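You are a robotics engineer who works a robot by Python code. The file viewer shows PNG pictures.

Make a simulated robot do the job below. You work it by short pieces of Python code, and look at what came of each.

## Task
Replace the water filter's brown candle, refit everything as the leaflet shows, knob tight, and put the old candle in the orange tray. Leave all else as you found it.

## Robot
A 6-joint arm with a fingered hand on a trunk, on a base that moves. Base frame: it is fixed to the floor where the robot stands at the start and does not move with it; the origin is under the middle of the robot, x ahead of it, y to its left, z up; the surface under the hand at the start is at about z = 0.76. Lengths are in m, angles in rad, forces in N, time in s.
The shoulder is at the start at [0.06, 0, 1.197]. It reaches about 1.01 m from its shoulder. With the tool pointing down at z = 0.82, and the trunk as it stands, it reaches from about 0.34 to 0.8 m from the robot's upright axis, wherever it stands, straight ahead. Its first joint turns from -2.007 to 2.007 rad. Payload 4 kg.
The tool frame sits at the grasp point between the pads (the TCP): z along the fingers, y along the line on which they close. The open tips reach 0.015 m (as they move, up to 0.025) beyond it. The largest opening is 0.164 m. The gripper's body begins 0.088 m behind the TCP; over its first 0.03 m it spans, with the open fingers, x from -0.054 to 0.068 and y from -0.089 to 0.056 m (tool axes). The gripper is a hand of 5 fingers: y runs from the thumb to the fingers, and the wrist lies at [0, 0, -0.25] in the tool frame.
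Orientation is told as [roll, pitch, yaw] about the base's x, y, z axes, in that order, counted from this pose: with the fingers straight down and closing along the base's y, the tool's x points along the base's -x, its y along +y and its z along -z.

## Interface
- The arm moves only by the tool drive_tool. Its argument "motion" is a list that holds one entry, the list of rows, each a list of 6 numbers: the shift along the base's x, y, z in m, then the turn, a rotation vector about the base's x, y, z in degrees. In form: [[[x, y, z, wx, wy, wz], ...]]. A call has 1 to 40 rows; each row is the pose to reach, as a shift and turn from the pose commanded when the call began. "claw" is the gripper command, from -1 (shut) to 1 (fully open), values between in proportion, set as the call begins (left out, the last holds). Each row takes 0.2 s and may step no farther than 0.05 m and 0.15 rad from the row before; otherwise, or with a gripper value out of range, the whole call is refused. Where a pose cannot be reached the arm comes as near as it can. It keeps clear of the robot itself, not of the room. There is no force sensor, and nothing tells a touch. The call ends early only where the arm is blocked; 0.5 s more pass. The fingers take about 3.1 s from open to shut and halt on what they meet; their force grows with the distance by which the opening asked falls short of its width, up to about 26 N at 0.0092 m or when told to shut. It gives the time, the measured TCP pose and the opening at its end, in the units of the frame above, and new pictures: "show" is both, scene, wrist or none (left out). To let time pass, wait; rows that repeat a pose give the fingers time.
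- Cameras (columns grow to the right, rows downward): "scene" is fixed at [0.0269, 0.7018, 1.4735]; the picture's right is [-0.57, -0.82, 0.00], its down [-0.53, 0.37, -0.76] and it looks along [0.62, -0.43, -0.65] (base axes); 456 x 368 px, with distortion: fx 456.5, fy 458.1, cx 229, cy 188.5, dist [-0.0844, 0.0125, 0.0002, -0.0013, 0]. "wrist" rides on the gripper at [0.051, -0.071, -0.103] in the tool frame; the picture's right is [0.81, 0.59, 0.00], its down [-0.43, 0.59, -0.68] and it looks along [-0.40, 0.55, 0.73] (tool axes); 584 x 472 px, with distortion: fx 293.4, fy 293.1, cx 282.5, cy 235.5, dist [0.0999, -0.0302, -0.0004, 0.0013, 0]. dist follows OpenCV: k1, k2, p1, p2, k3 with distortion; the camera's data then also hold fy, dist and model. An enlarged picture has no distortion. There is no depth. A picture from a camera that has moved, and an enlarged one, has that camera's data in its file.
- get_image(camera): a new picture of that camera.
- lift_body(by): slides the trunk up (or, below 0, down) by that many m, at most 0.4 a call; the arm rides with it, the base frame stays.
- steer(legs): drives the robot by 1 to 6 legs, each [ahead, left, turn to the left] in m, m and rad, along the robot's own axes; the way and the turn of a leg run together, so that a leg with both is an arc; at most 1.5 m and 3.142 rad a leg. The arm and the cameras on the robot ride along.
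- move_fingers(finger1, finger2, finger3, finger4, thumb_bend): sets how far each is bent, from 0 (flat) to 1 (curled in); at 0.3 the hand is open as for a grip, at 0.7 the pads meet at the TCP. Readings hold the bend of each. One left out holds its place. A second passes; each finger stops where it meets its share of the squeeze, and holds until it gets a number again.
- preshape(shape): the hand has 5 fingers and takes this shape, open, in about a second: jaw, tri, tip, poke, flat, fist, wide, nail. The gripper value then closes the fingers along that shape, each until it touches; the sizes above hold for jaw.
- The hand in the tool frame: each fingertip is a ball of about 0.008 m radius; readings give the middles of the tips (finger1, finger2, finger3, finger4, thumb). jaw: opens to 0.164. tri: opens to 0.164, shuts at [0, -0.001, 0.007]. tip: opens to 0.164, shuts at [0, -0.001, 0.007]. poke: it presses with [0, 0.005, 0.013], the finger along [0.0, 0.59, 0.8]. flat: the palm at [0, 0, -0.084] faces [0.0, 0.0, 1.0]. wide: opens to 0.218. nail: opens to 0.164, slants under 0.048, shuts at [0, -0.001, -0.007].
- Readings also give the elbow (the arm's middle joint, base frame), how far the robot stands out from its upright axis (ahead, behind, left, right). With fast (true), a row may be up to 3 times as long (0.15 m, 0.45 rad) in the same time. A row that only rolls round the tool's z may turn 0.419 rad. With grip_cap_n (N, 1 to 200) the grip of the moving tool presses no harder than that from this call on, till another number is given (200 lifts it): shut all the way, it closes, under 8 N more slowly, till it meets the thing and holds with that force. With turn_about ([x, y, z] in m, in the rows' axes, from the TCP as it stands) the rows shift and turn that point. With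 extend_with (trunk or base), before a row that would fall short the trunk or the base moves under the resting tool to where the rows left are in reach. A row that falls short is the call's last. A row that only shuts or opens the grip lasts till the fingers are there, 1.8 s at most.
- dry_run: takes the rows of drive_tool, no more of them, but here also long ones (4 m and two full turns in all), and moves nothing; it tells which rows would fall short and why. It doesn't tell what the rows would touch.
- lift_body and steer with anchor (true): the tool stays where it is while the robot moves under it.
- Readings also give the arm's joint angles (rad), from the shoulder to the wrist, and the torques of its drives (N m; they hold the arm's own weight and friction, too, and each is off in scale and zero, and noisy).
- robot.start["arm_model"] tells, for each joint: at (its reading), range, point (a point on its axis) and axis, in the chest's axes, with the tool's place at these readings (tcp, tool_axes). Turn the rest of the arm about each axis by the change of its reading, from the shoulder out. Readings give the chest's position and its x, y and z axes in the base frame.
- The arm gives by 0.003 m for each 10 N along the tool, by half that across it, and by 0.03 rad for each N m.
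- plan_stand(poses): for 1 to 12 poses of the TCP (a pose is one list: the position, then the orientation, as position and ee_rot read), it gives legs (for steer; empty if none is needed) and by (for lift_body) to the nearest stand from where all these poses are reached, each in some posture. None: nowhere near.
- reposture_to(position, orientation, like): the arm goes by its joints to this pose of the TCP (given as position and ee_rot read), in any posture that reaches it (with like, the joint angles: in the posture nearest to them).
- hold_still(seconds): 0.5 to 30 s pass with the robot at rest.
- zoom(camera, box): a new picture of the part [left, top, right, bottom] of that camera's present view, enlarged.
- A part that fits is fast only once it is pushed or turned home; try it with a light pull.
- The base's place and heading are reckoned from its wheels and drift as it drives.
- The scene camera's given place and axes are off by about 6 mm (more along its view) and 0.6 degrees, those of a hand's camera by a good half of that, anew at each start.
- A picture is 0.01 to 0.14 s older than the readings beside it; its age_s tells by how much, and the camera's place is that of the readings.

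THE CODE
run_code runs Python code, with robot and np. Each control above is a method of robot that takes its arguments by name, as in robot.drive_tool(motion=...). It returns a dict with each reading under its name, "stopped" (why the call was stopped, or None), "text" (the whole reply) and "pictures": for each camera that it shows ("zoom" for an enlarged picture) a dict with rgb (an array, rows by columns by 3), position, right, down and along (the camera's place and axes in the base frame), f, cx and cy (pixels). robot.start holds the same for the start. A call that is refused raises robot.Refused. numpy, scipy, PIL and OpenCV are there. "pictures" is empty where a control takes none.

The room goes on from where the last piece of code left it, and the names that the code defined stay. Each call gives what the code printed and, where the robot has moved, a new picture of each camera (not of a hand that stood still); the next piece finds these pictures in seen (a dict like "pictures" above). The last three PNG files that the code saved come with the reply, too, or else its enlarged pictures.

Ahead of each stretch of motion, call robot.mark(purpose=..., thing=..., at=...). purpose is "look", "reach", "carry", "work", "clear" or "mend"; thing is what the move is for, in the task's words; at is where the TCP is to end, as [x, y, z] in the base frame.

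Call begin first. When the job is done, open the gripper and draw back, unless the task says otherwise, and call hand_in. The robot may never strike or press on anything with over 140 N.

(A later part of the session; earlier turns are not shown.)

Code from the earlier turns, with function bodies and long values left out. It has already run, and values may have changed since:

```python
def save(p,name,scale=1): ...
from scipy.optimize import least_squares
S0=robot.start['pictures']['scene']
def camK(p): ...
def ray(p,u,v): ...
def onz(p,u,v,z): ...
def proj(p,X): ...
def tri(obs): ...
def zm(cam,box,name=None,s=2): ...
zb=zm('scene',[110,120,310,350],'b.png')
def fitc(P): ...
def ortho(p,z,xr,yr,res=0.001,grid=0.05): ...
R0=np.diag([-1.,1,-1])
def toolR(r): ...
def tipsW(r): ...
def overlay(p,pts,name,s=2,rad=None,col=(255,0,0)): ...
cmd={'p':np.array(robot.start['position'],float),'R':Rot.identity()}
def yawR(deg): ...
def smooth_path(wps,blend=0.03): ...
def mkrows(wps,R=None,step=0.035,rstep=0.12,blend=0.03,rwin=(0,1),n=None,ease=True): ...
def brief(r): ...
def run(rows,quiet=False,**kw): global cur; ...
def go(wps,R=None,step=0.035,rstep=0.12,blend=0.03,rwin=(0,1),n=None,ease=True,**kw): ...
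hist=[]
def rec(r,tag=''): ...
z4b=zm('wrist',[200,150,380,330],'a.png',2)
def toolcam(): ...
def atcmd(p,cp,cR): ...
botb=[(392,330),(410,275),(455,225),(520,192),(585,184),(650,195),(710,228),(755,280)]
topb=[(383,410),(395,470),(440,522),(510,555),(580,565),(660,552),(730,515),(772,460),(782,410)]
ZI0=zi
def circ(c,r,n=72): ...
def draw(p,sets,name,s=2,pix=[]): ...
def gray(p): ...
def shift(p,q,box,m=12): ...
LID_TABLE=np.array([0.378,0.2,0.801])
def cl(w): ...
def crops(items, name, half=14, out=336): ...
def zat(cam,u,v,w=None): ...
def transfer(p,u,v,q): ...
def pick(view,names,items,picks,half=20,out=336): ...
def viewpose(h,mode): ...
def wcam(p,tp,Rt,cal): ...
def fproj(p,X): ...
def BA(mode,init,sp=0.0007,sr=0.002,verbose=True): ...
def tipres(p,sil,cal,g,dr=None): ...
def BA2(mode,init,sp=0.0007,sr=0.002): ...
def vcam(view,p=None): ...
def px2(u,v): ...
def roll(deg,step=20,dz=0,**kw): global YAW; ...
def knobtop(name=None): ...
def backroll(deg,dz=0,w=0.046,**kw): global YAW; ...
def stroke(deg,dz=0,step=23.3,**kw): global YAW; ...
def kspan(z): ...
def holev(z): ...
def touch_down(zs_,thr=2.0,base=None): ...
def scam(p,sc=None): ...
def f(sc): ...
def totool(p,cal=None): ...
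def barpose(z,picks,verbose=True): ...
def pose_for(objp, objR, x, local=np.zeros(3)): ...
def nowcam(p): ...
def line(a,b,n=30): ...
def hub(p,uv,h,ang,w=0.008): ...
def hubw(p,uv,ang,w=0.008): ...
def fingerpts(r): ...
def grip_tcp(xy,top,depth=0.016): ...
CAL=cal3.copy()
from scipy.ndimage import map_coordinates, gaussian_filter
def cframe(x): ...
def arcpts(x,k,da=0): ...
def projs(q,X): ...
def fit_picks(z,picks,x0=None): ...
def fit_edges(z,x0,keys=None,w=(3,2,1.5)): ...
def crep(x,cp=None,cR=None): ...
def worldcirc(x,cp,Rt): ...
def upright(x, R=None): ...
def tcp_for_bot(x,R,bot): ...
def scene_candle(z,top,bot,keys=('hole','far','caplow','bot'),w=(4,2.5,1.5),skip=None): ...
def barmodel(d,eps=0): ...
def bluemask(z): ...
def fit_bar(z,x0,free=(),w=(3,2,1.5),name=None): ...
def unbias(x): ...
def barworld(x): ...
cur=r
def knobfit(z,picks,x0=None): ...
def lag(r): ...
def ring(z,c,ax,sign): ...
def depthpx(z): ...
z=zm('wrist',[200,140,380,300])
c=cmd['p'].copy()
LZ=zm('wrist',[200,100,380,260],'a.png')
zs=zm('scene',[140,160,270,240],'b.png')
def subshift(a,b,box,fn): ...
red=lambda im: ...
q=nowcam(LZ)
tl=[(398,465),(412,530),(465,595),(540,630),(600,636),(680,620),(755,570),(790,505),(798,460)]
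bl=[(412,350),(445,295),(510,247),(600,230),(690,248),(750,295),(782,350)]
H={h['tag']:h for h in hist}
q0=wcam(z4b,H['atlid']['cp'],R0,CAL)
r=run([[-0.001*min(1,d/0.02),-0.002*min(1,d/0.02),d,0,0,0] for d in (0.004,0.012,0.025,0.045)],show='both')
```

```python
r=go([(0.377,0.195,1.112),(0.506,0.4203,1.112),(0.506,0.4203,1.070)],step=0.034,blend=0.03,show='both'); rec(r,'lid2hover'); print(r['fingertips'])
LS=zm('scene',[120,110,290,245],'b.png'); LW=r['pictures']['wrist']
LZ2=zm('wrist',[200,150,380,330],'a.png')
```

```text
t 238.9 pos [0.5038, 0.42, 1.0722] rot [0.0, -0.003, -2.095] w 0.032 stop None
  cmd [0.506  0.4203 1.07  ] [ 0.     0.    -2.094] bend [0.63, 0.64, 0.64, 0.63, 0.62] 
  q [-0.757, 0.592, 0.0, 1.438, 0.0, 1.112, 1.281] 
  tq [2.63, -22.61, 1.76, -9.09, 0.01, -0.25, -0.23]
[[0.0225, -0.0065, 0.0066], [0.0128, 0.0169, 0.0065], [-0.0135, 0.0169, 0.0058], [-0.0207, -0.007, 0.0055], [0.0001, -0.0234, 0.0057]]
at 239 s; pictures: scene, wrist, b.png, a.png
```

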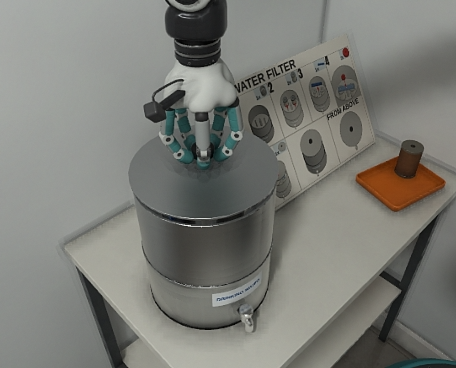

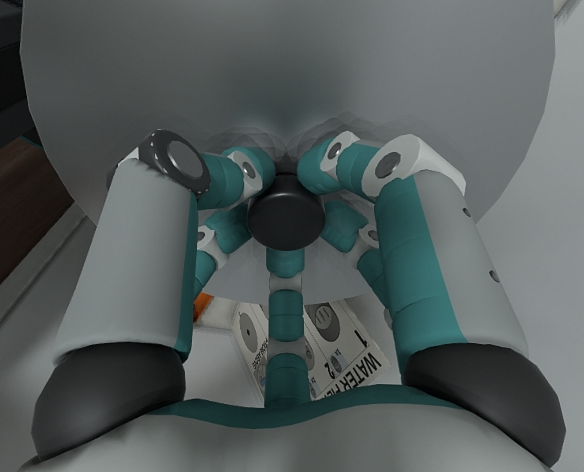

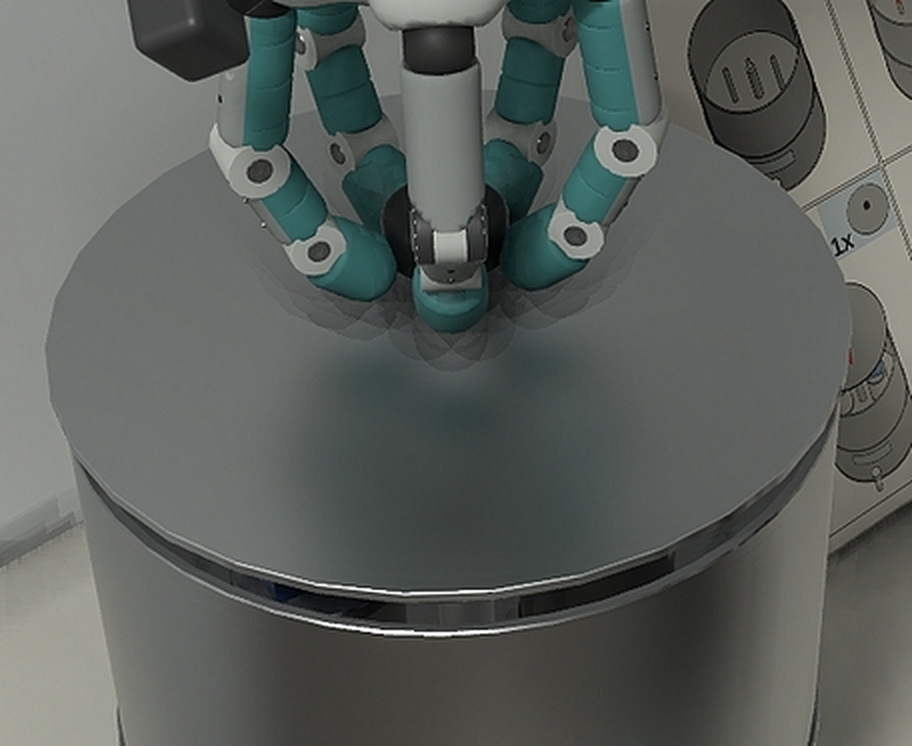

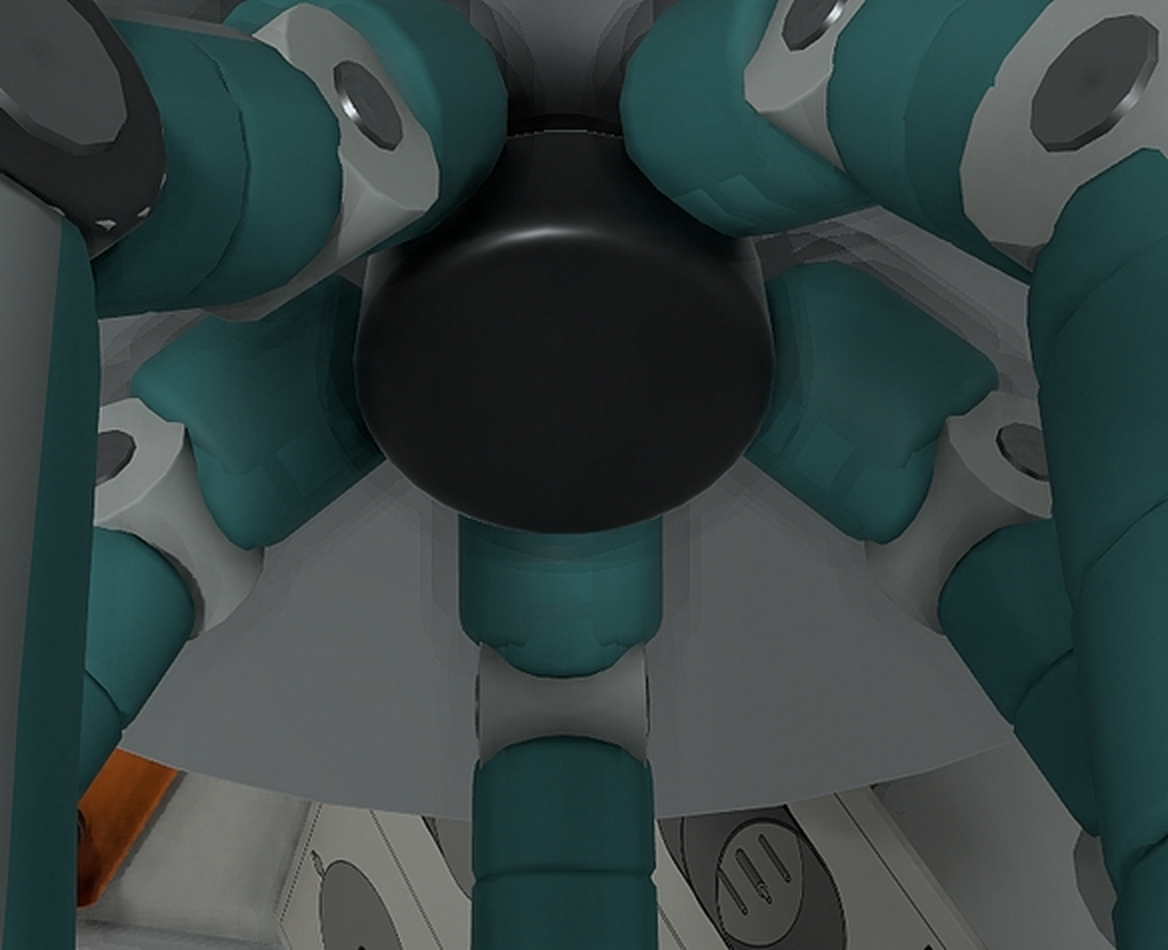

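```python
def lidfit(items,x0,R_=0.117,free=(0,1,2),w=(8,4,2.5,2)):
    # items: list of (camera, angle list in deg)
    x=np.array(x0,float)
    def pts(x,a,da=0):
        a=np.radians(np.array(a)+da); c,s=np.cos(a)*R_,np.sin(a)*R_
        return np.c_[x[0]+c,x[1]+s,x[2]+x[3]*c+x[4]*s]
    ims=[gaussian_filter(np.sqrt(q['rgb'].astype(float)),(0.7,0.7,0)) for q,_ in items]
    for ww in w:
        D=[]
        for (q,a),im in zip(items,ims):
            uv=proj(q,pts(x,a)); t=proj(q,pts(x,a,0.3))-uv; n=np.c_[t[:,1],-t[:,0]]; n/=np.linalg.norm(n,axis=1)[:,None]
            s=np.arange(-ww,ww+.01,0.1); Pq=uv[:,None]+n[:,None]*s[None,:,None]
            sm=lambda Pq:np.stack([map_coordinates(im[...,c],[Pq[...,1],Pq[...,0]],order=1,mode='nearest') for c in range(3)],-1)
            g=np.linalg.norm(sm(Pq+0.5*n[:,None])-sm(Pq-0.5*n[:,None]),axis=-1); i=g.argmax(1)
            D.append((uv+n*s[i][:,None],n,(i>0)&(i<len(s)-1)&(g.max(1)>0.15)&(uv[:,1]>2)))
        def full(y): z=x.copy(); z[list(free)]=y; return z
        f=lambda y:np.concatenate([(((proj(q,pts(full(y),a))-E)*n).sum(1))[ok] for (q,a),(E,n,ok) in zip(items,D)])
        s_=least_squares(f,x[list(free)],x_scale=1e-3,loss='soft_l1',f_scale=0.5); x=full(s_.x)
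    print(np.round(x,4),len(s_.fun),round(float(np.median(np.abs(s_.fun))),2)); return x,[pts(x,a) for _,a in items]
H={h['tag']:h for h in hist}
wa=np.r_[-118:-62:2,62:118:2,-24:-8:1.5,8:24:1.5]
W_home=wcam(H['lidgrip']['r']['pictures']['wrist'],H['lidgrip']['cp'],R0,CAL)
x_h,p_=lidfit([(W_home,wa+54),(scam(zb),np.r_[-100:-70:2,20:70:2,230:262:2])],[0.506,0.4203,1.021,0,0])
draw(W_home,p_[:1],'c.png',s=1)
x_n,p_=lidfit([(nowcam(LW),wa+54-120),(scam(LS),np.r_[-100:-70:2,20:70:2,230:262:2])],[0.506,0.4203,1.037,0,0],free=(0,1,2,3,4))
draw(nowcam(LW),p_[:1],'a.png',s=1); draw(scam(LS),p_[1:],'b.png')
print('now - home',np.round(x_n-x_h,4))
```

```text
[0.507  0.4204 1.0213 0.     0.    ] 112 0.63
[ 0.5064  0.4204  1.0373 -0.0091 -0.0106] 121 0.39
now - home [-0.0006  0.      0.016  -0.0091 -0.0106]
at 239 s; pictures: c.png, a.png, b.png
```

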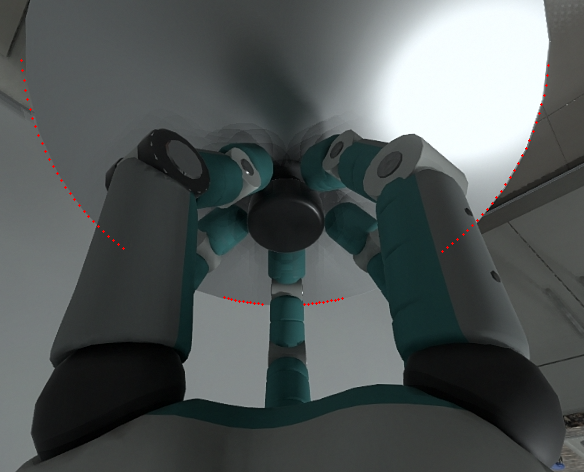

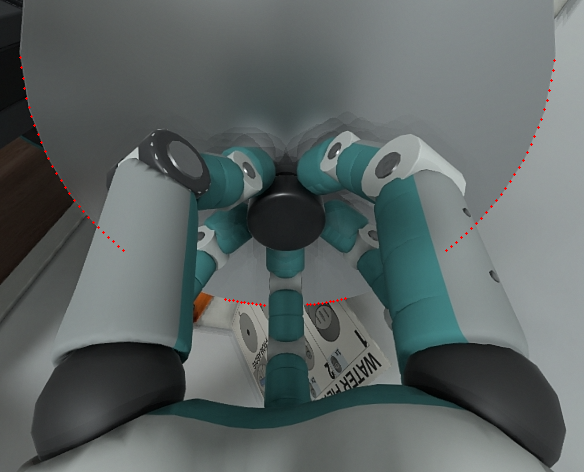

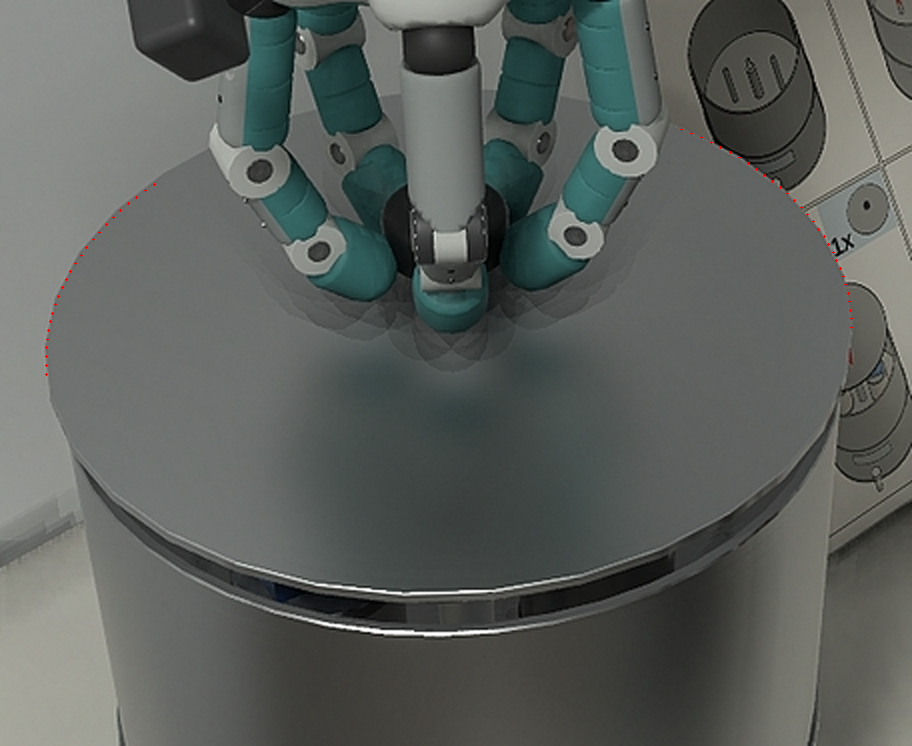

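```python
t0=cur['joint torques'][1]
r=run([[0,0,-d,0,0,0] for d in (0.004,0.008,0.012,0.015,0.0175)],show='both'); rec(r,'lid2down')
LS2=zm('scene',[110,120,310,350],'b.png')
x_d,p_=lidfit([(nowcam(r['pictures']['wrist']),wa+54-120),(scam(LS2),np.r_[-100:-70:2,20:70:2,230:262:2])],[0.506,0.4203,1.021,0,0],free=(0,1,2,3,4))
```

```text
t 240.4 pos [0.5045, 0.4196, 1.0556] rot [0.0, -0.002, -2.095] w 0.032 stop None
  cmd [0.506  0.4203 1.0525] [ 0.     0.    -2.094] bend [0.63, 0.64, 0.64, 0.63, 0.62] 
  q [-0.754, 0.611, 0.0, 1.45, 0.002, 1.079, 1.279] 
  tq [2.5, -20.0, 2.25, -9.73, -0.14, -0.25, -0.22]
[ 0.5065  0.4201  1.0198 -0.0121 -0.0034] 109 0.37
at 240 s; pictures: scene, wrist, b.png
```

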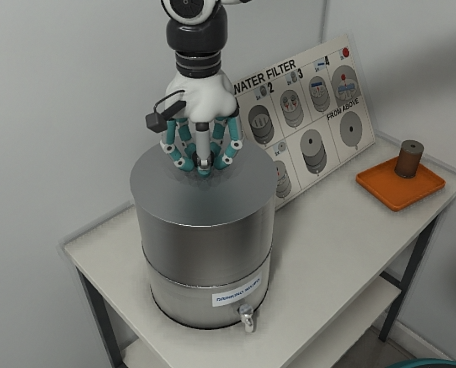

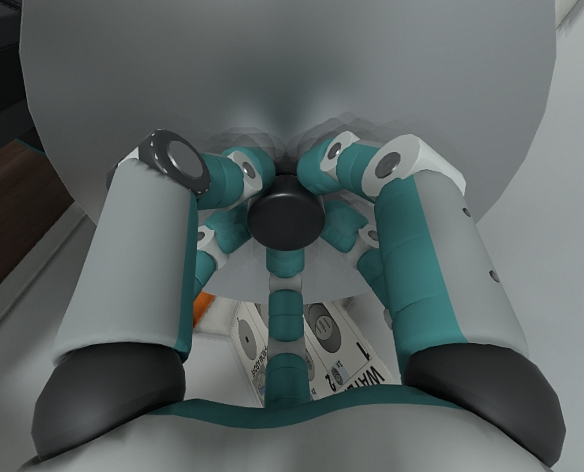

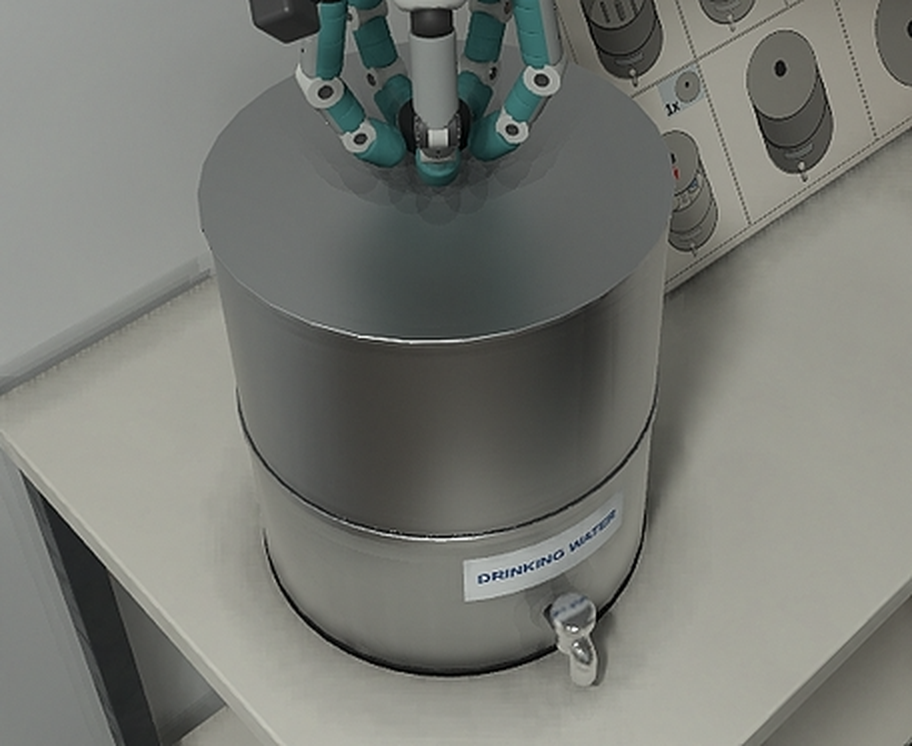

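```python
robot.mark(purpose='clear',thing='lid of the water filter',at=[0.42,0.27,1.15])
r=run([[0,0,0.0015,0,0,0]]*3,claw=cl(0.08),quiet=True); print(r['width'])
c=cmd['p'].copy()
r=go([(c[0],c[1],1.14),(0.42,0.27,1.15)],step=0.028,blend=0.04,claw=1,show='both')
F=zm('scene',[110,120,310,350],'a.png'); F2=zm('scene',[340,120,456,230],'b.png')
g=lambda im:im.mean(2)
print('lid knob',subshift(zb,F,(195,42,242,88),g),'lid front',subshift(zb,F,(150,158,280,176),g),'lid left',subshift(zb,F,(95,70,115,120),g),'tap',subshift(zb,F,(270,292,302,345),g))
d=np.abs(r['pictures']['scene']['rgb'].astype(int)-S0['rgb'].astype(int)).max(2); save(np.clip(d*4,0,255).astype(np.uint8),'c.png',2)
```

```text
0.0537
t 244.5 pos [0.4176, 0.2698, 1.152] rot [0.002, 0.0, -2.095] w 0.1642 stop None
  cmd [0.42 0.27 1.15] [ 0.     0.    -2.094] bend [0.3, 0.3, 0.3, 0.3, 0.3] 
  q [-0.644, 0.077, 0.0, 1.948, 0.0, 1.115, 1.169] 
  tq [1.28, -10.17, 2.1, -9.25, -0.15, -0.19, -0.16]
lid knob [-0.67   0.667] lid front [-0.779  0.874] lid left [-0.795  0.906] tap [ 0.005 -0.018]
at 244 s; pictures: scene, wrist, a.png, b.png, c.png
```

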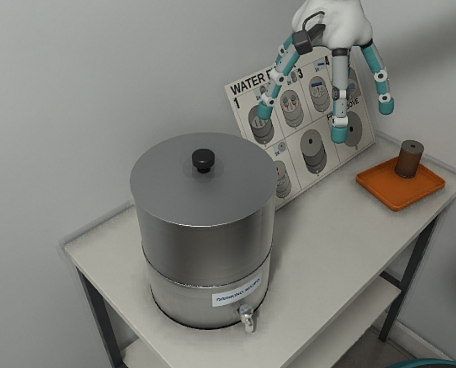

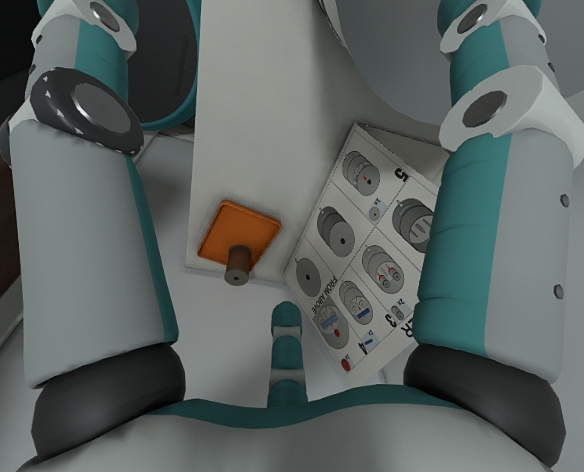

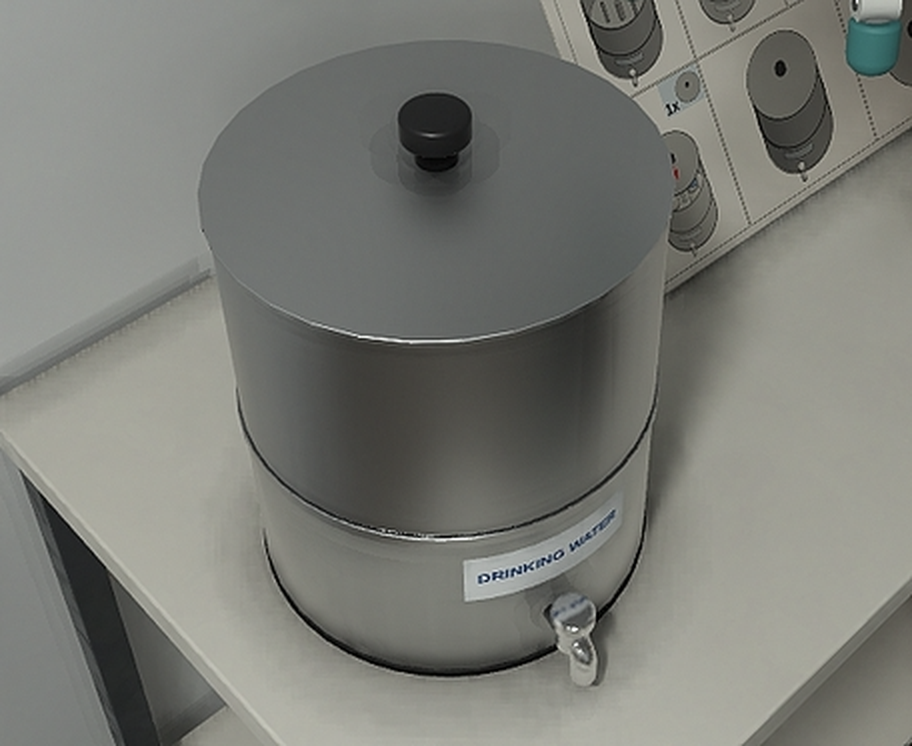

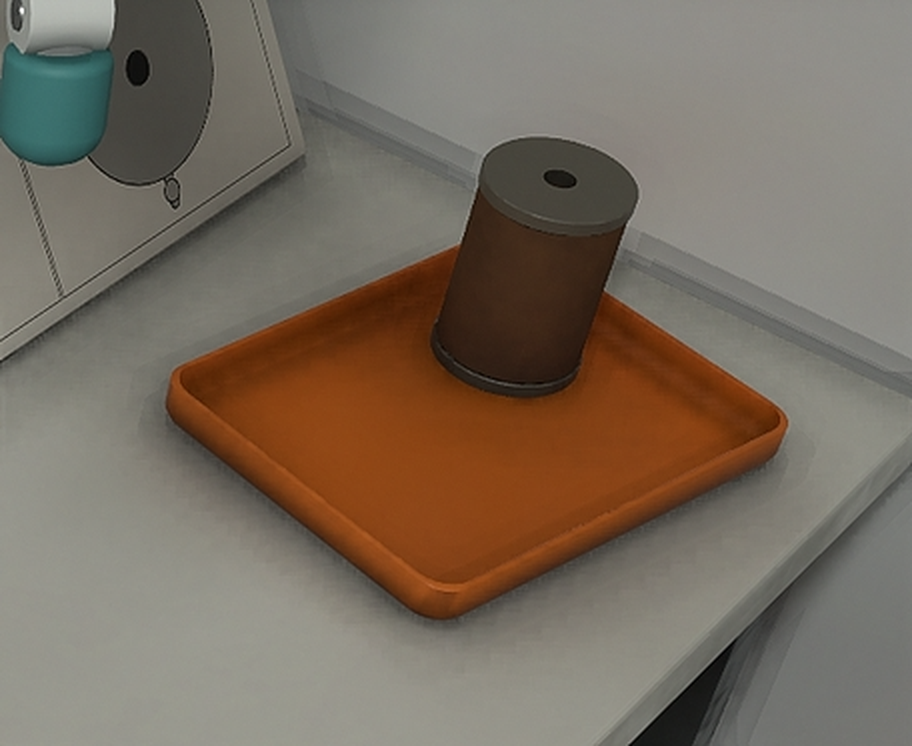

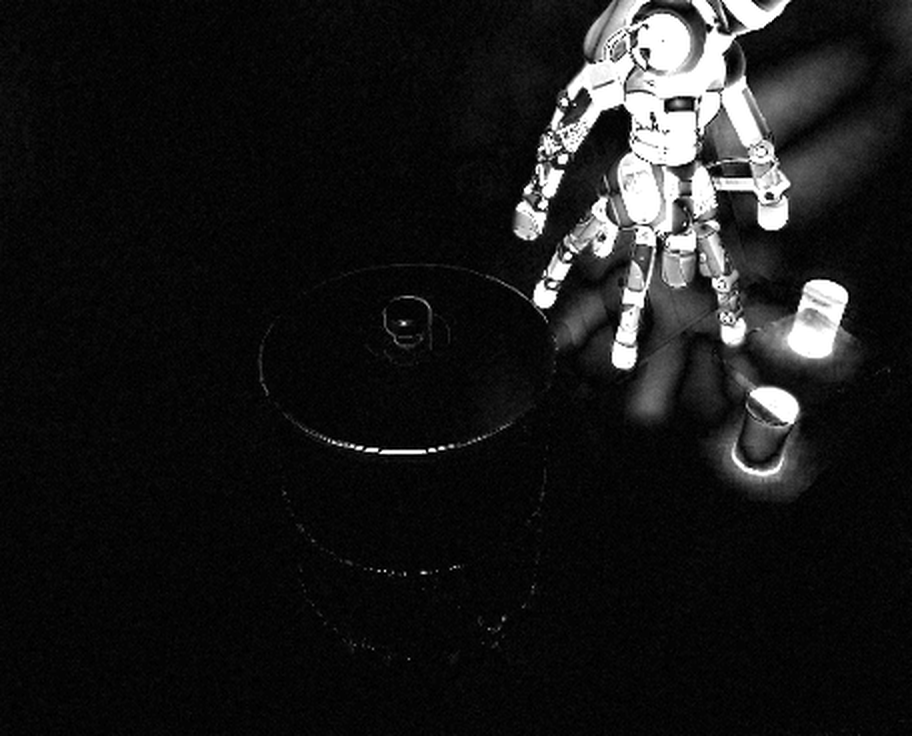

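Request:
hand_in()

```text
Handed in.
```

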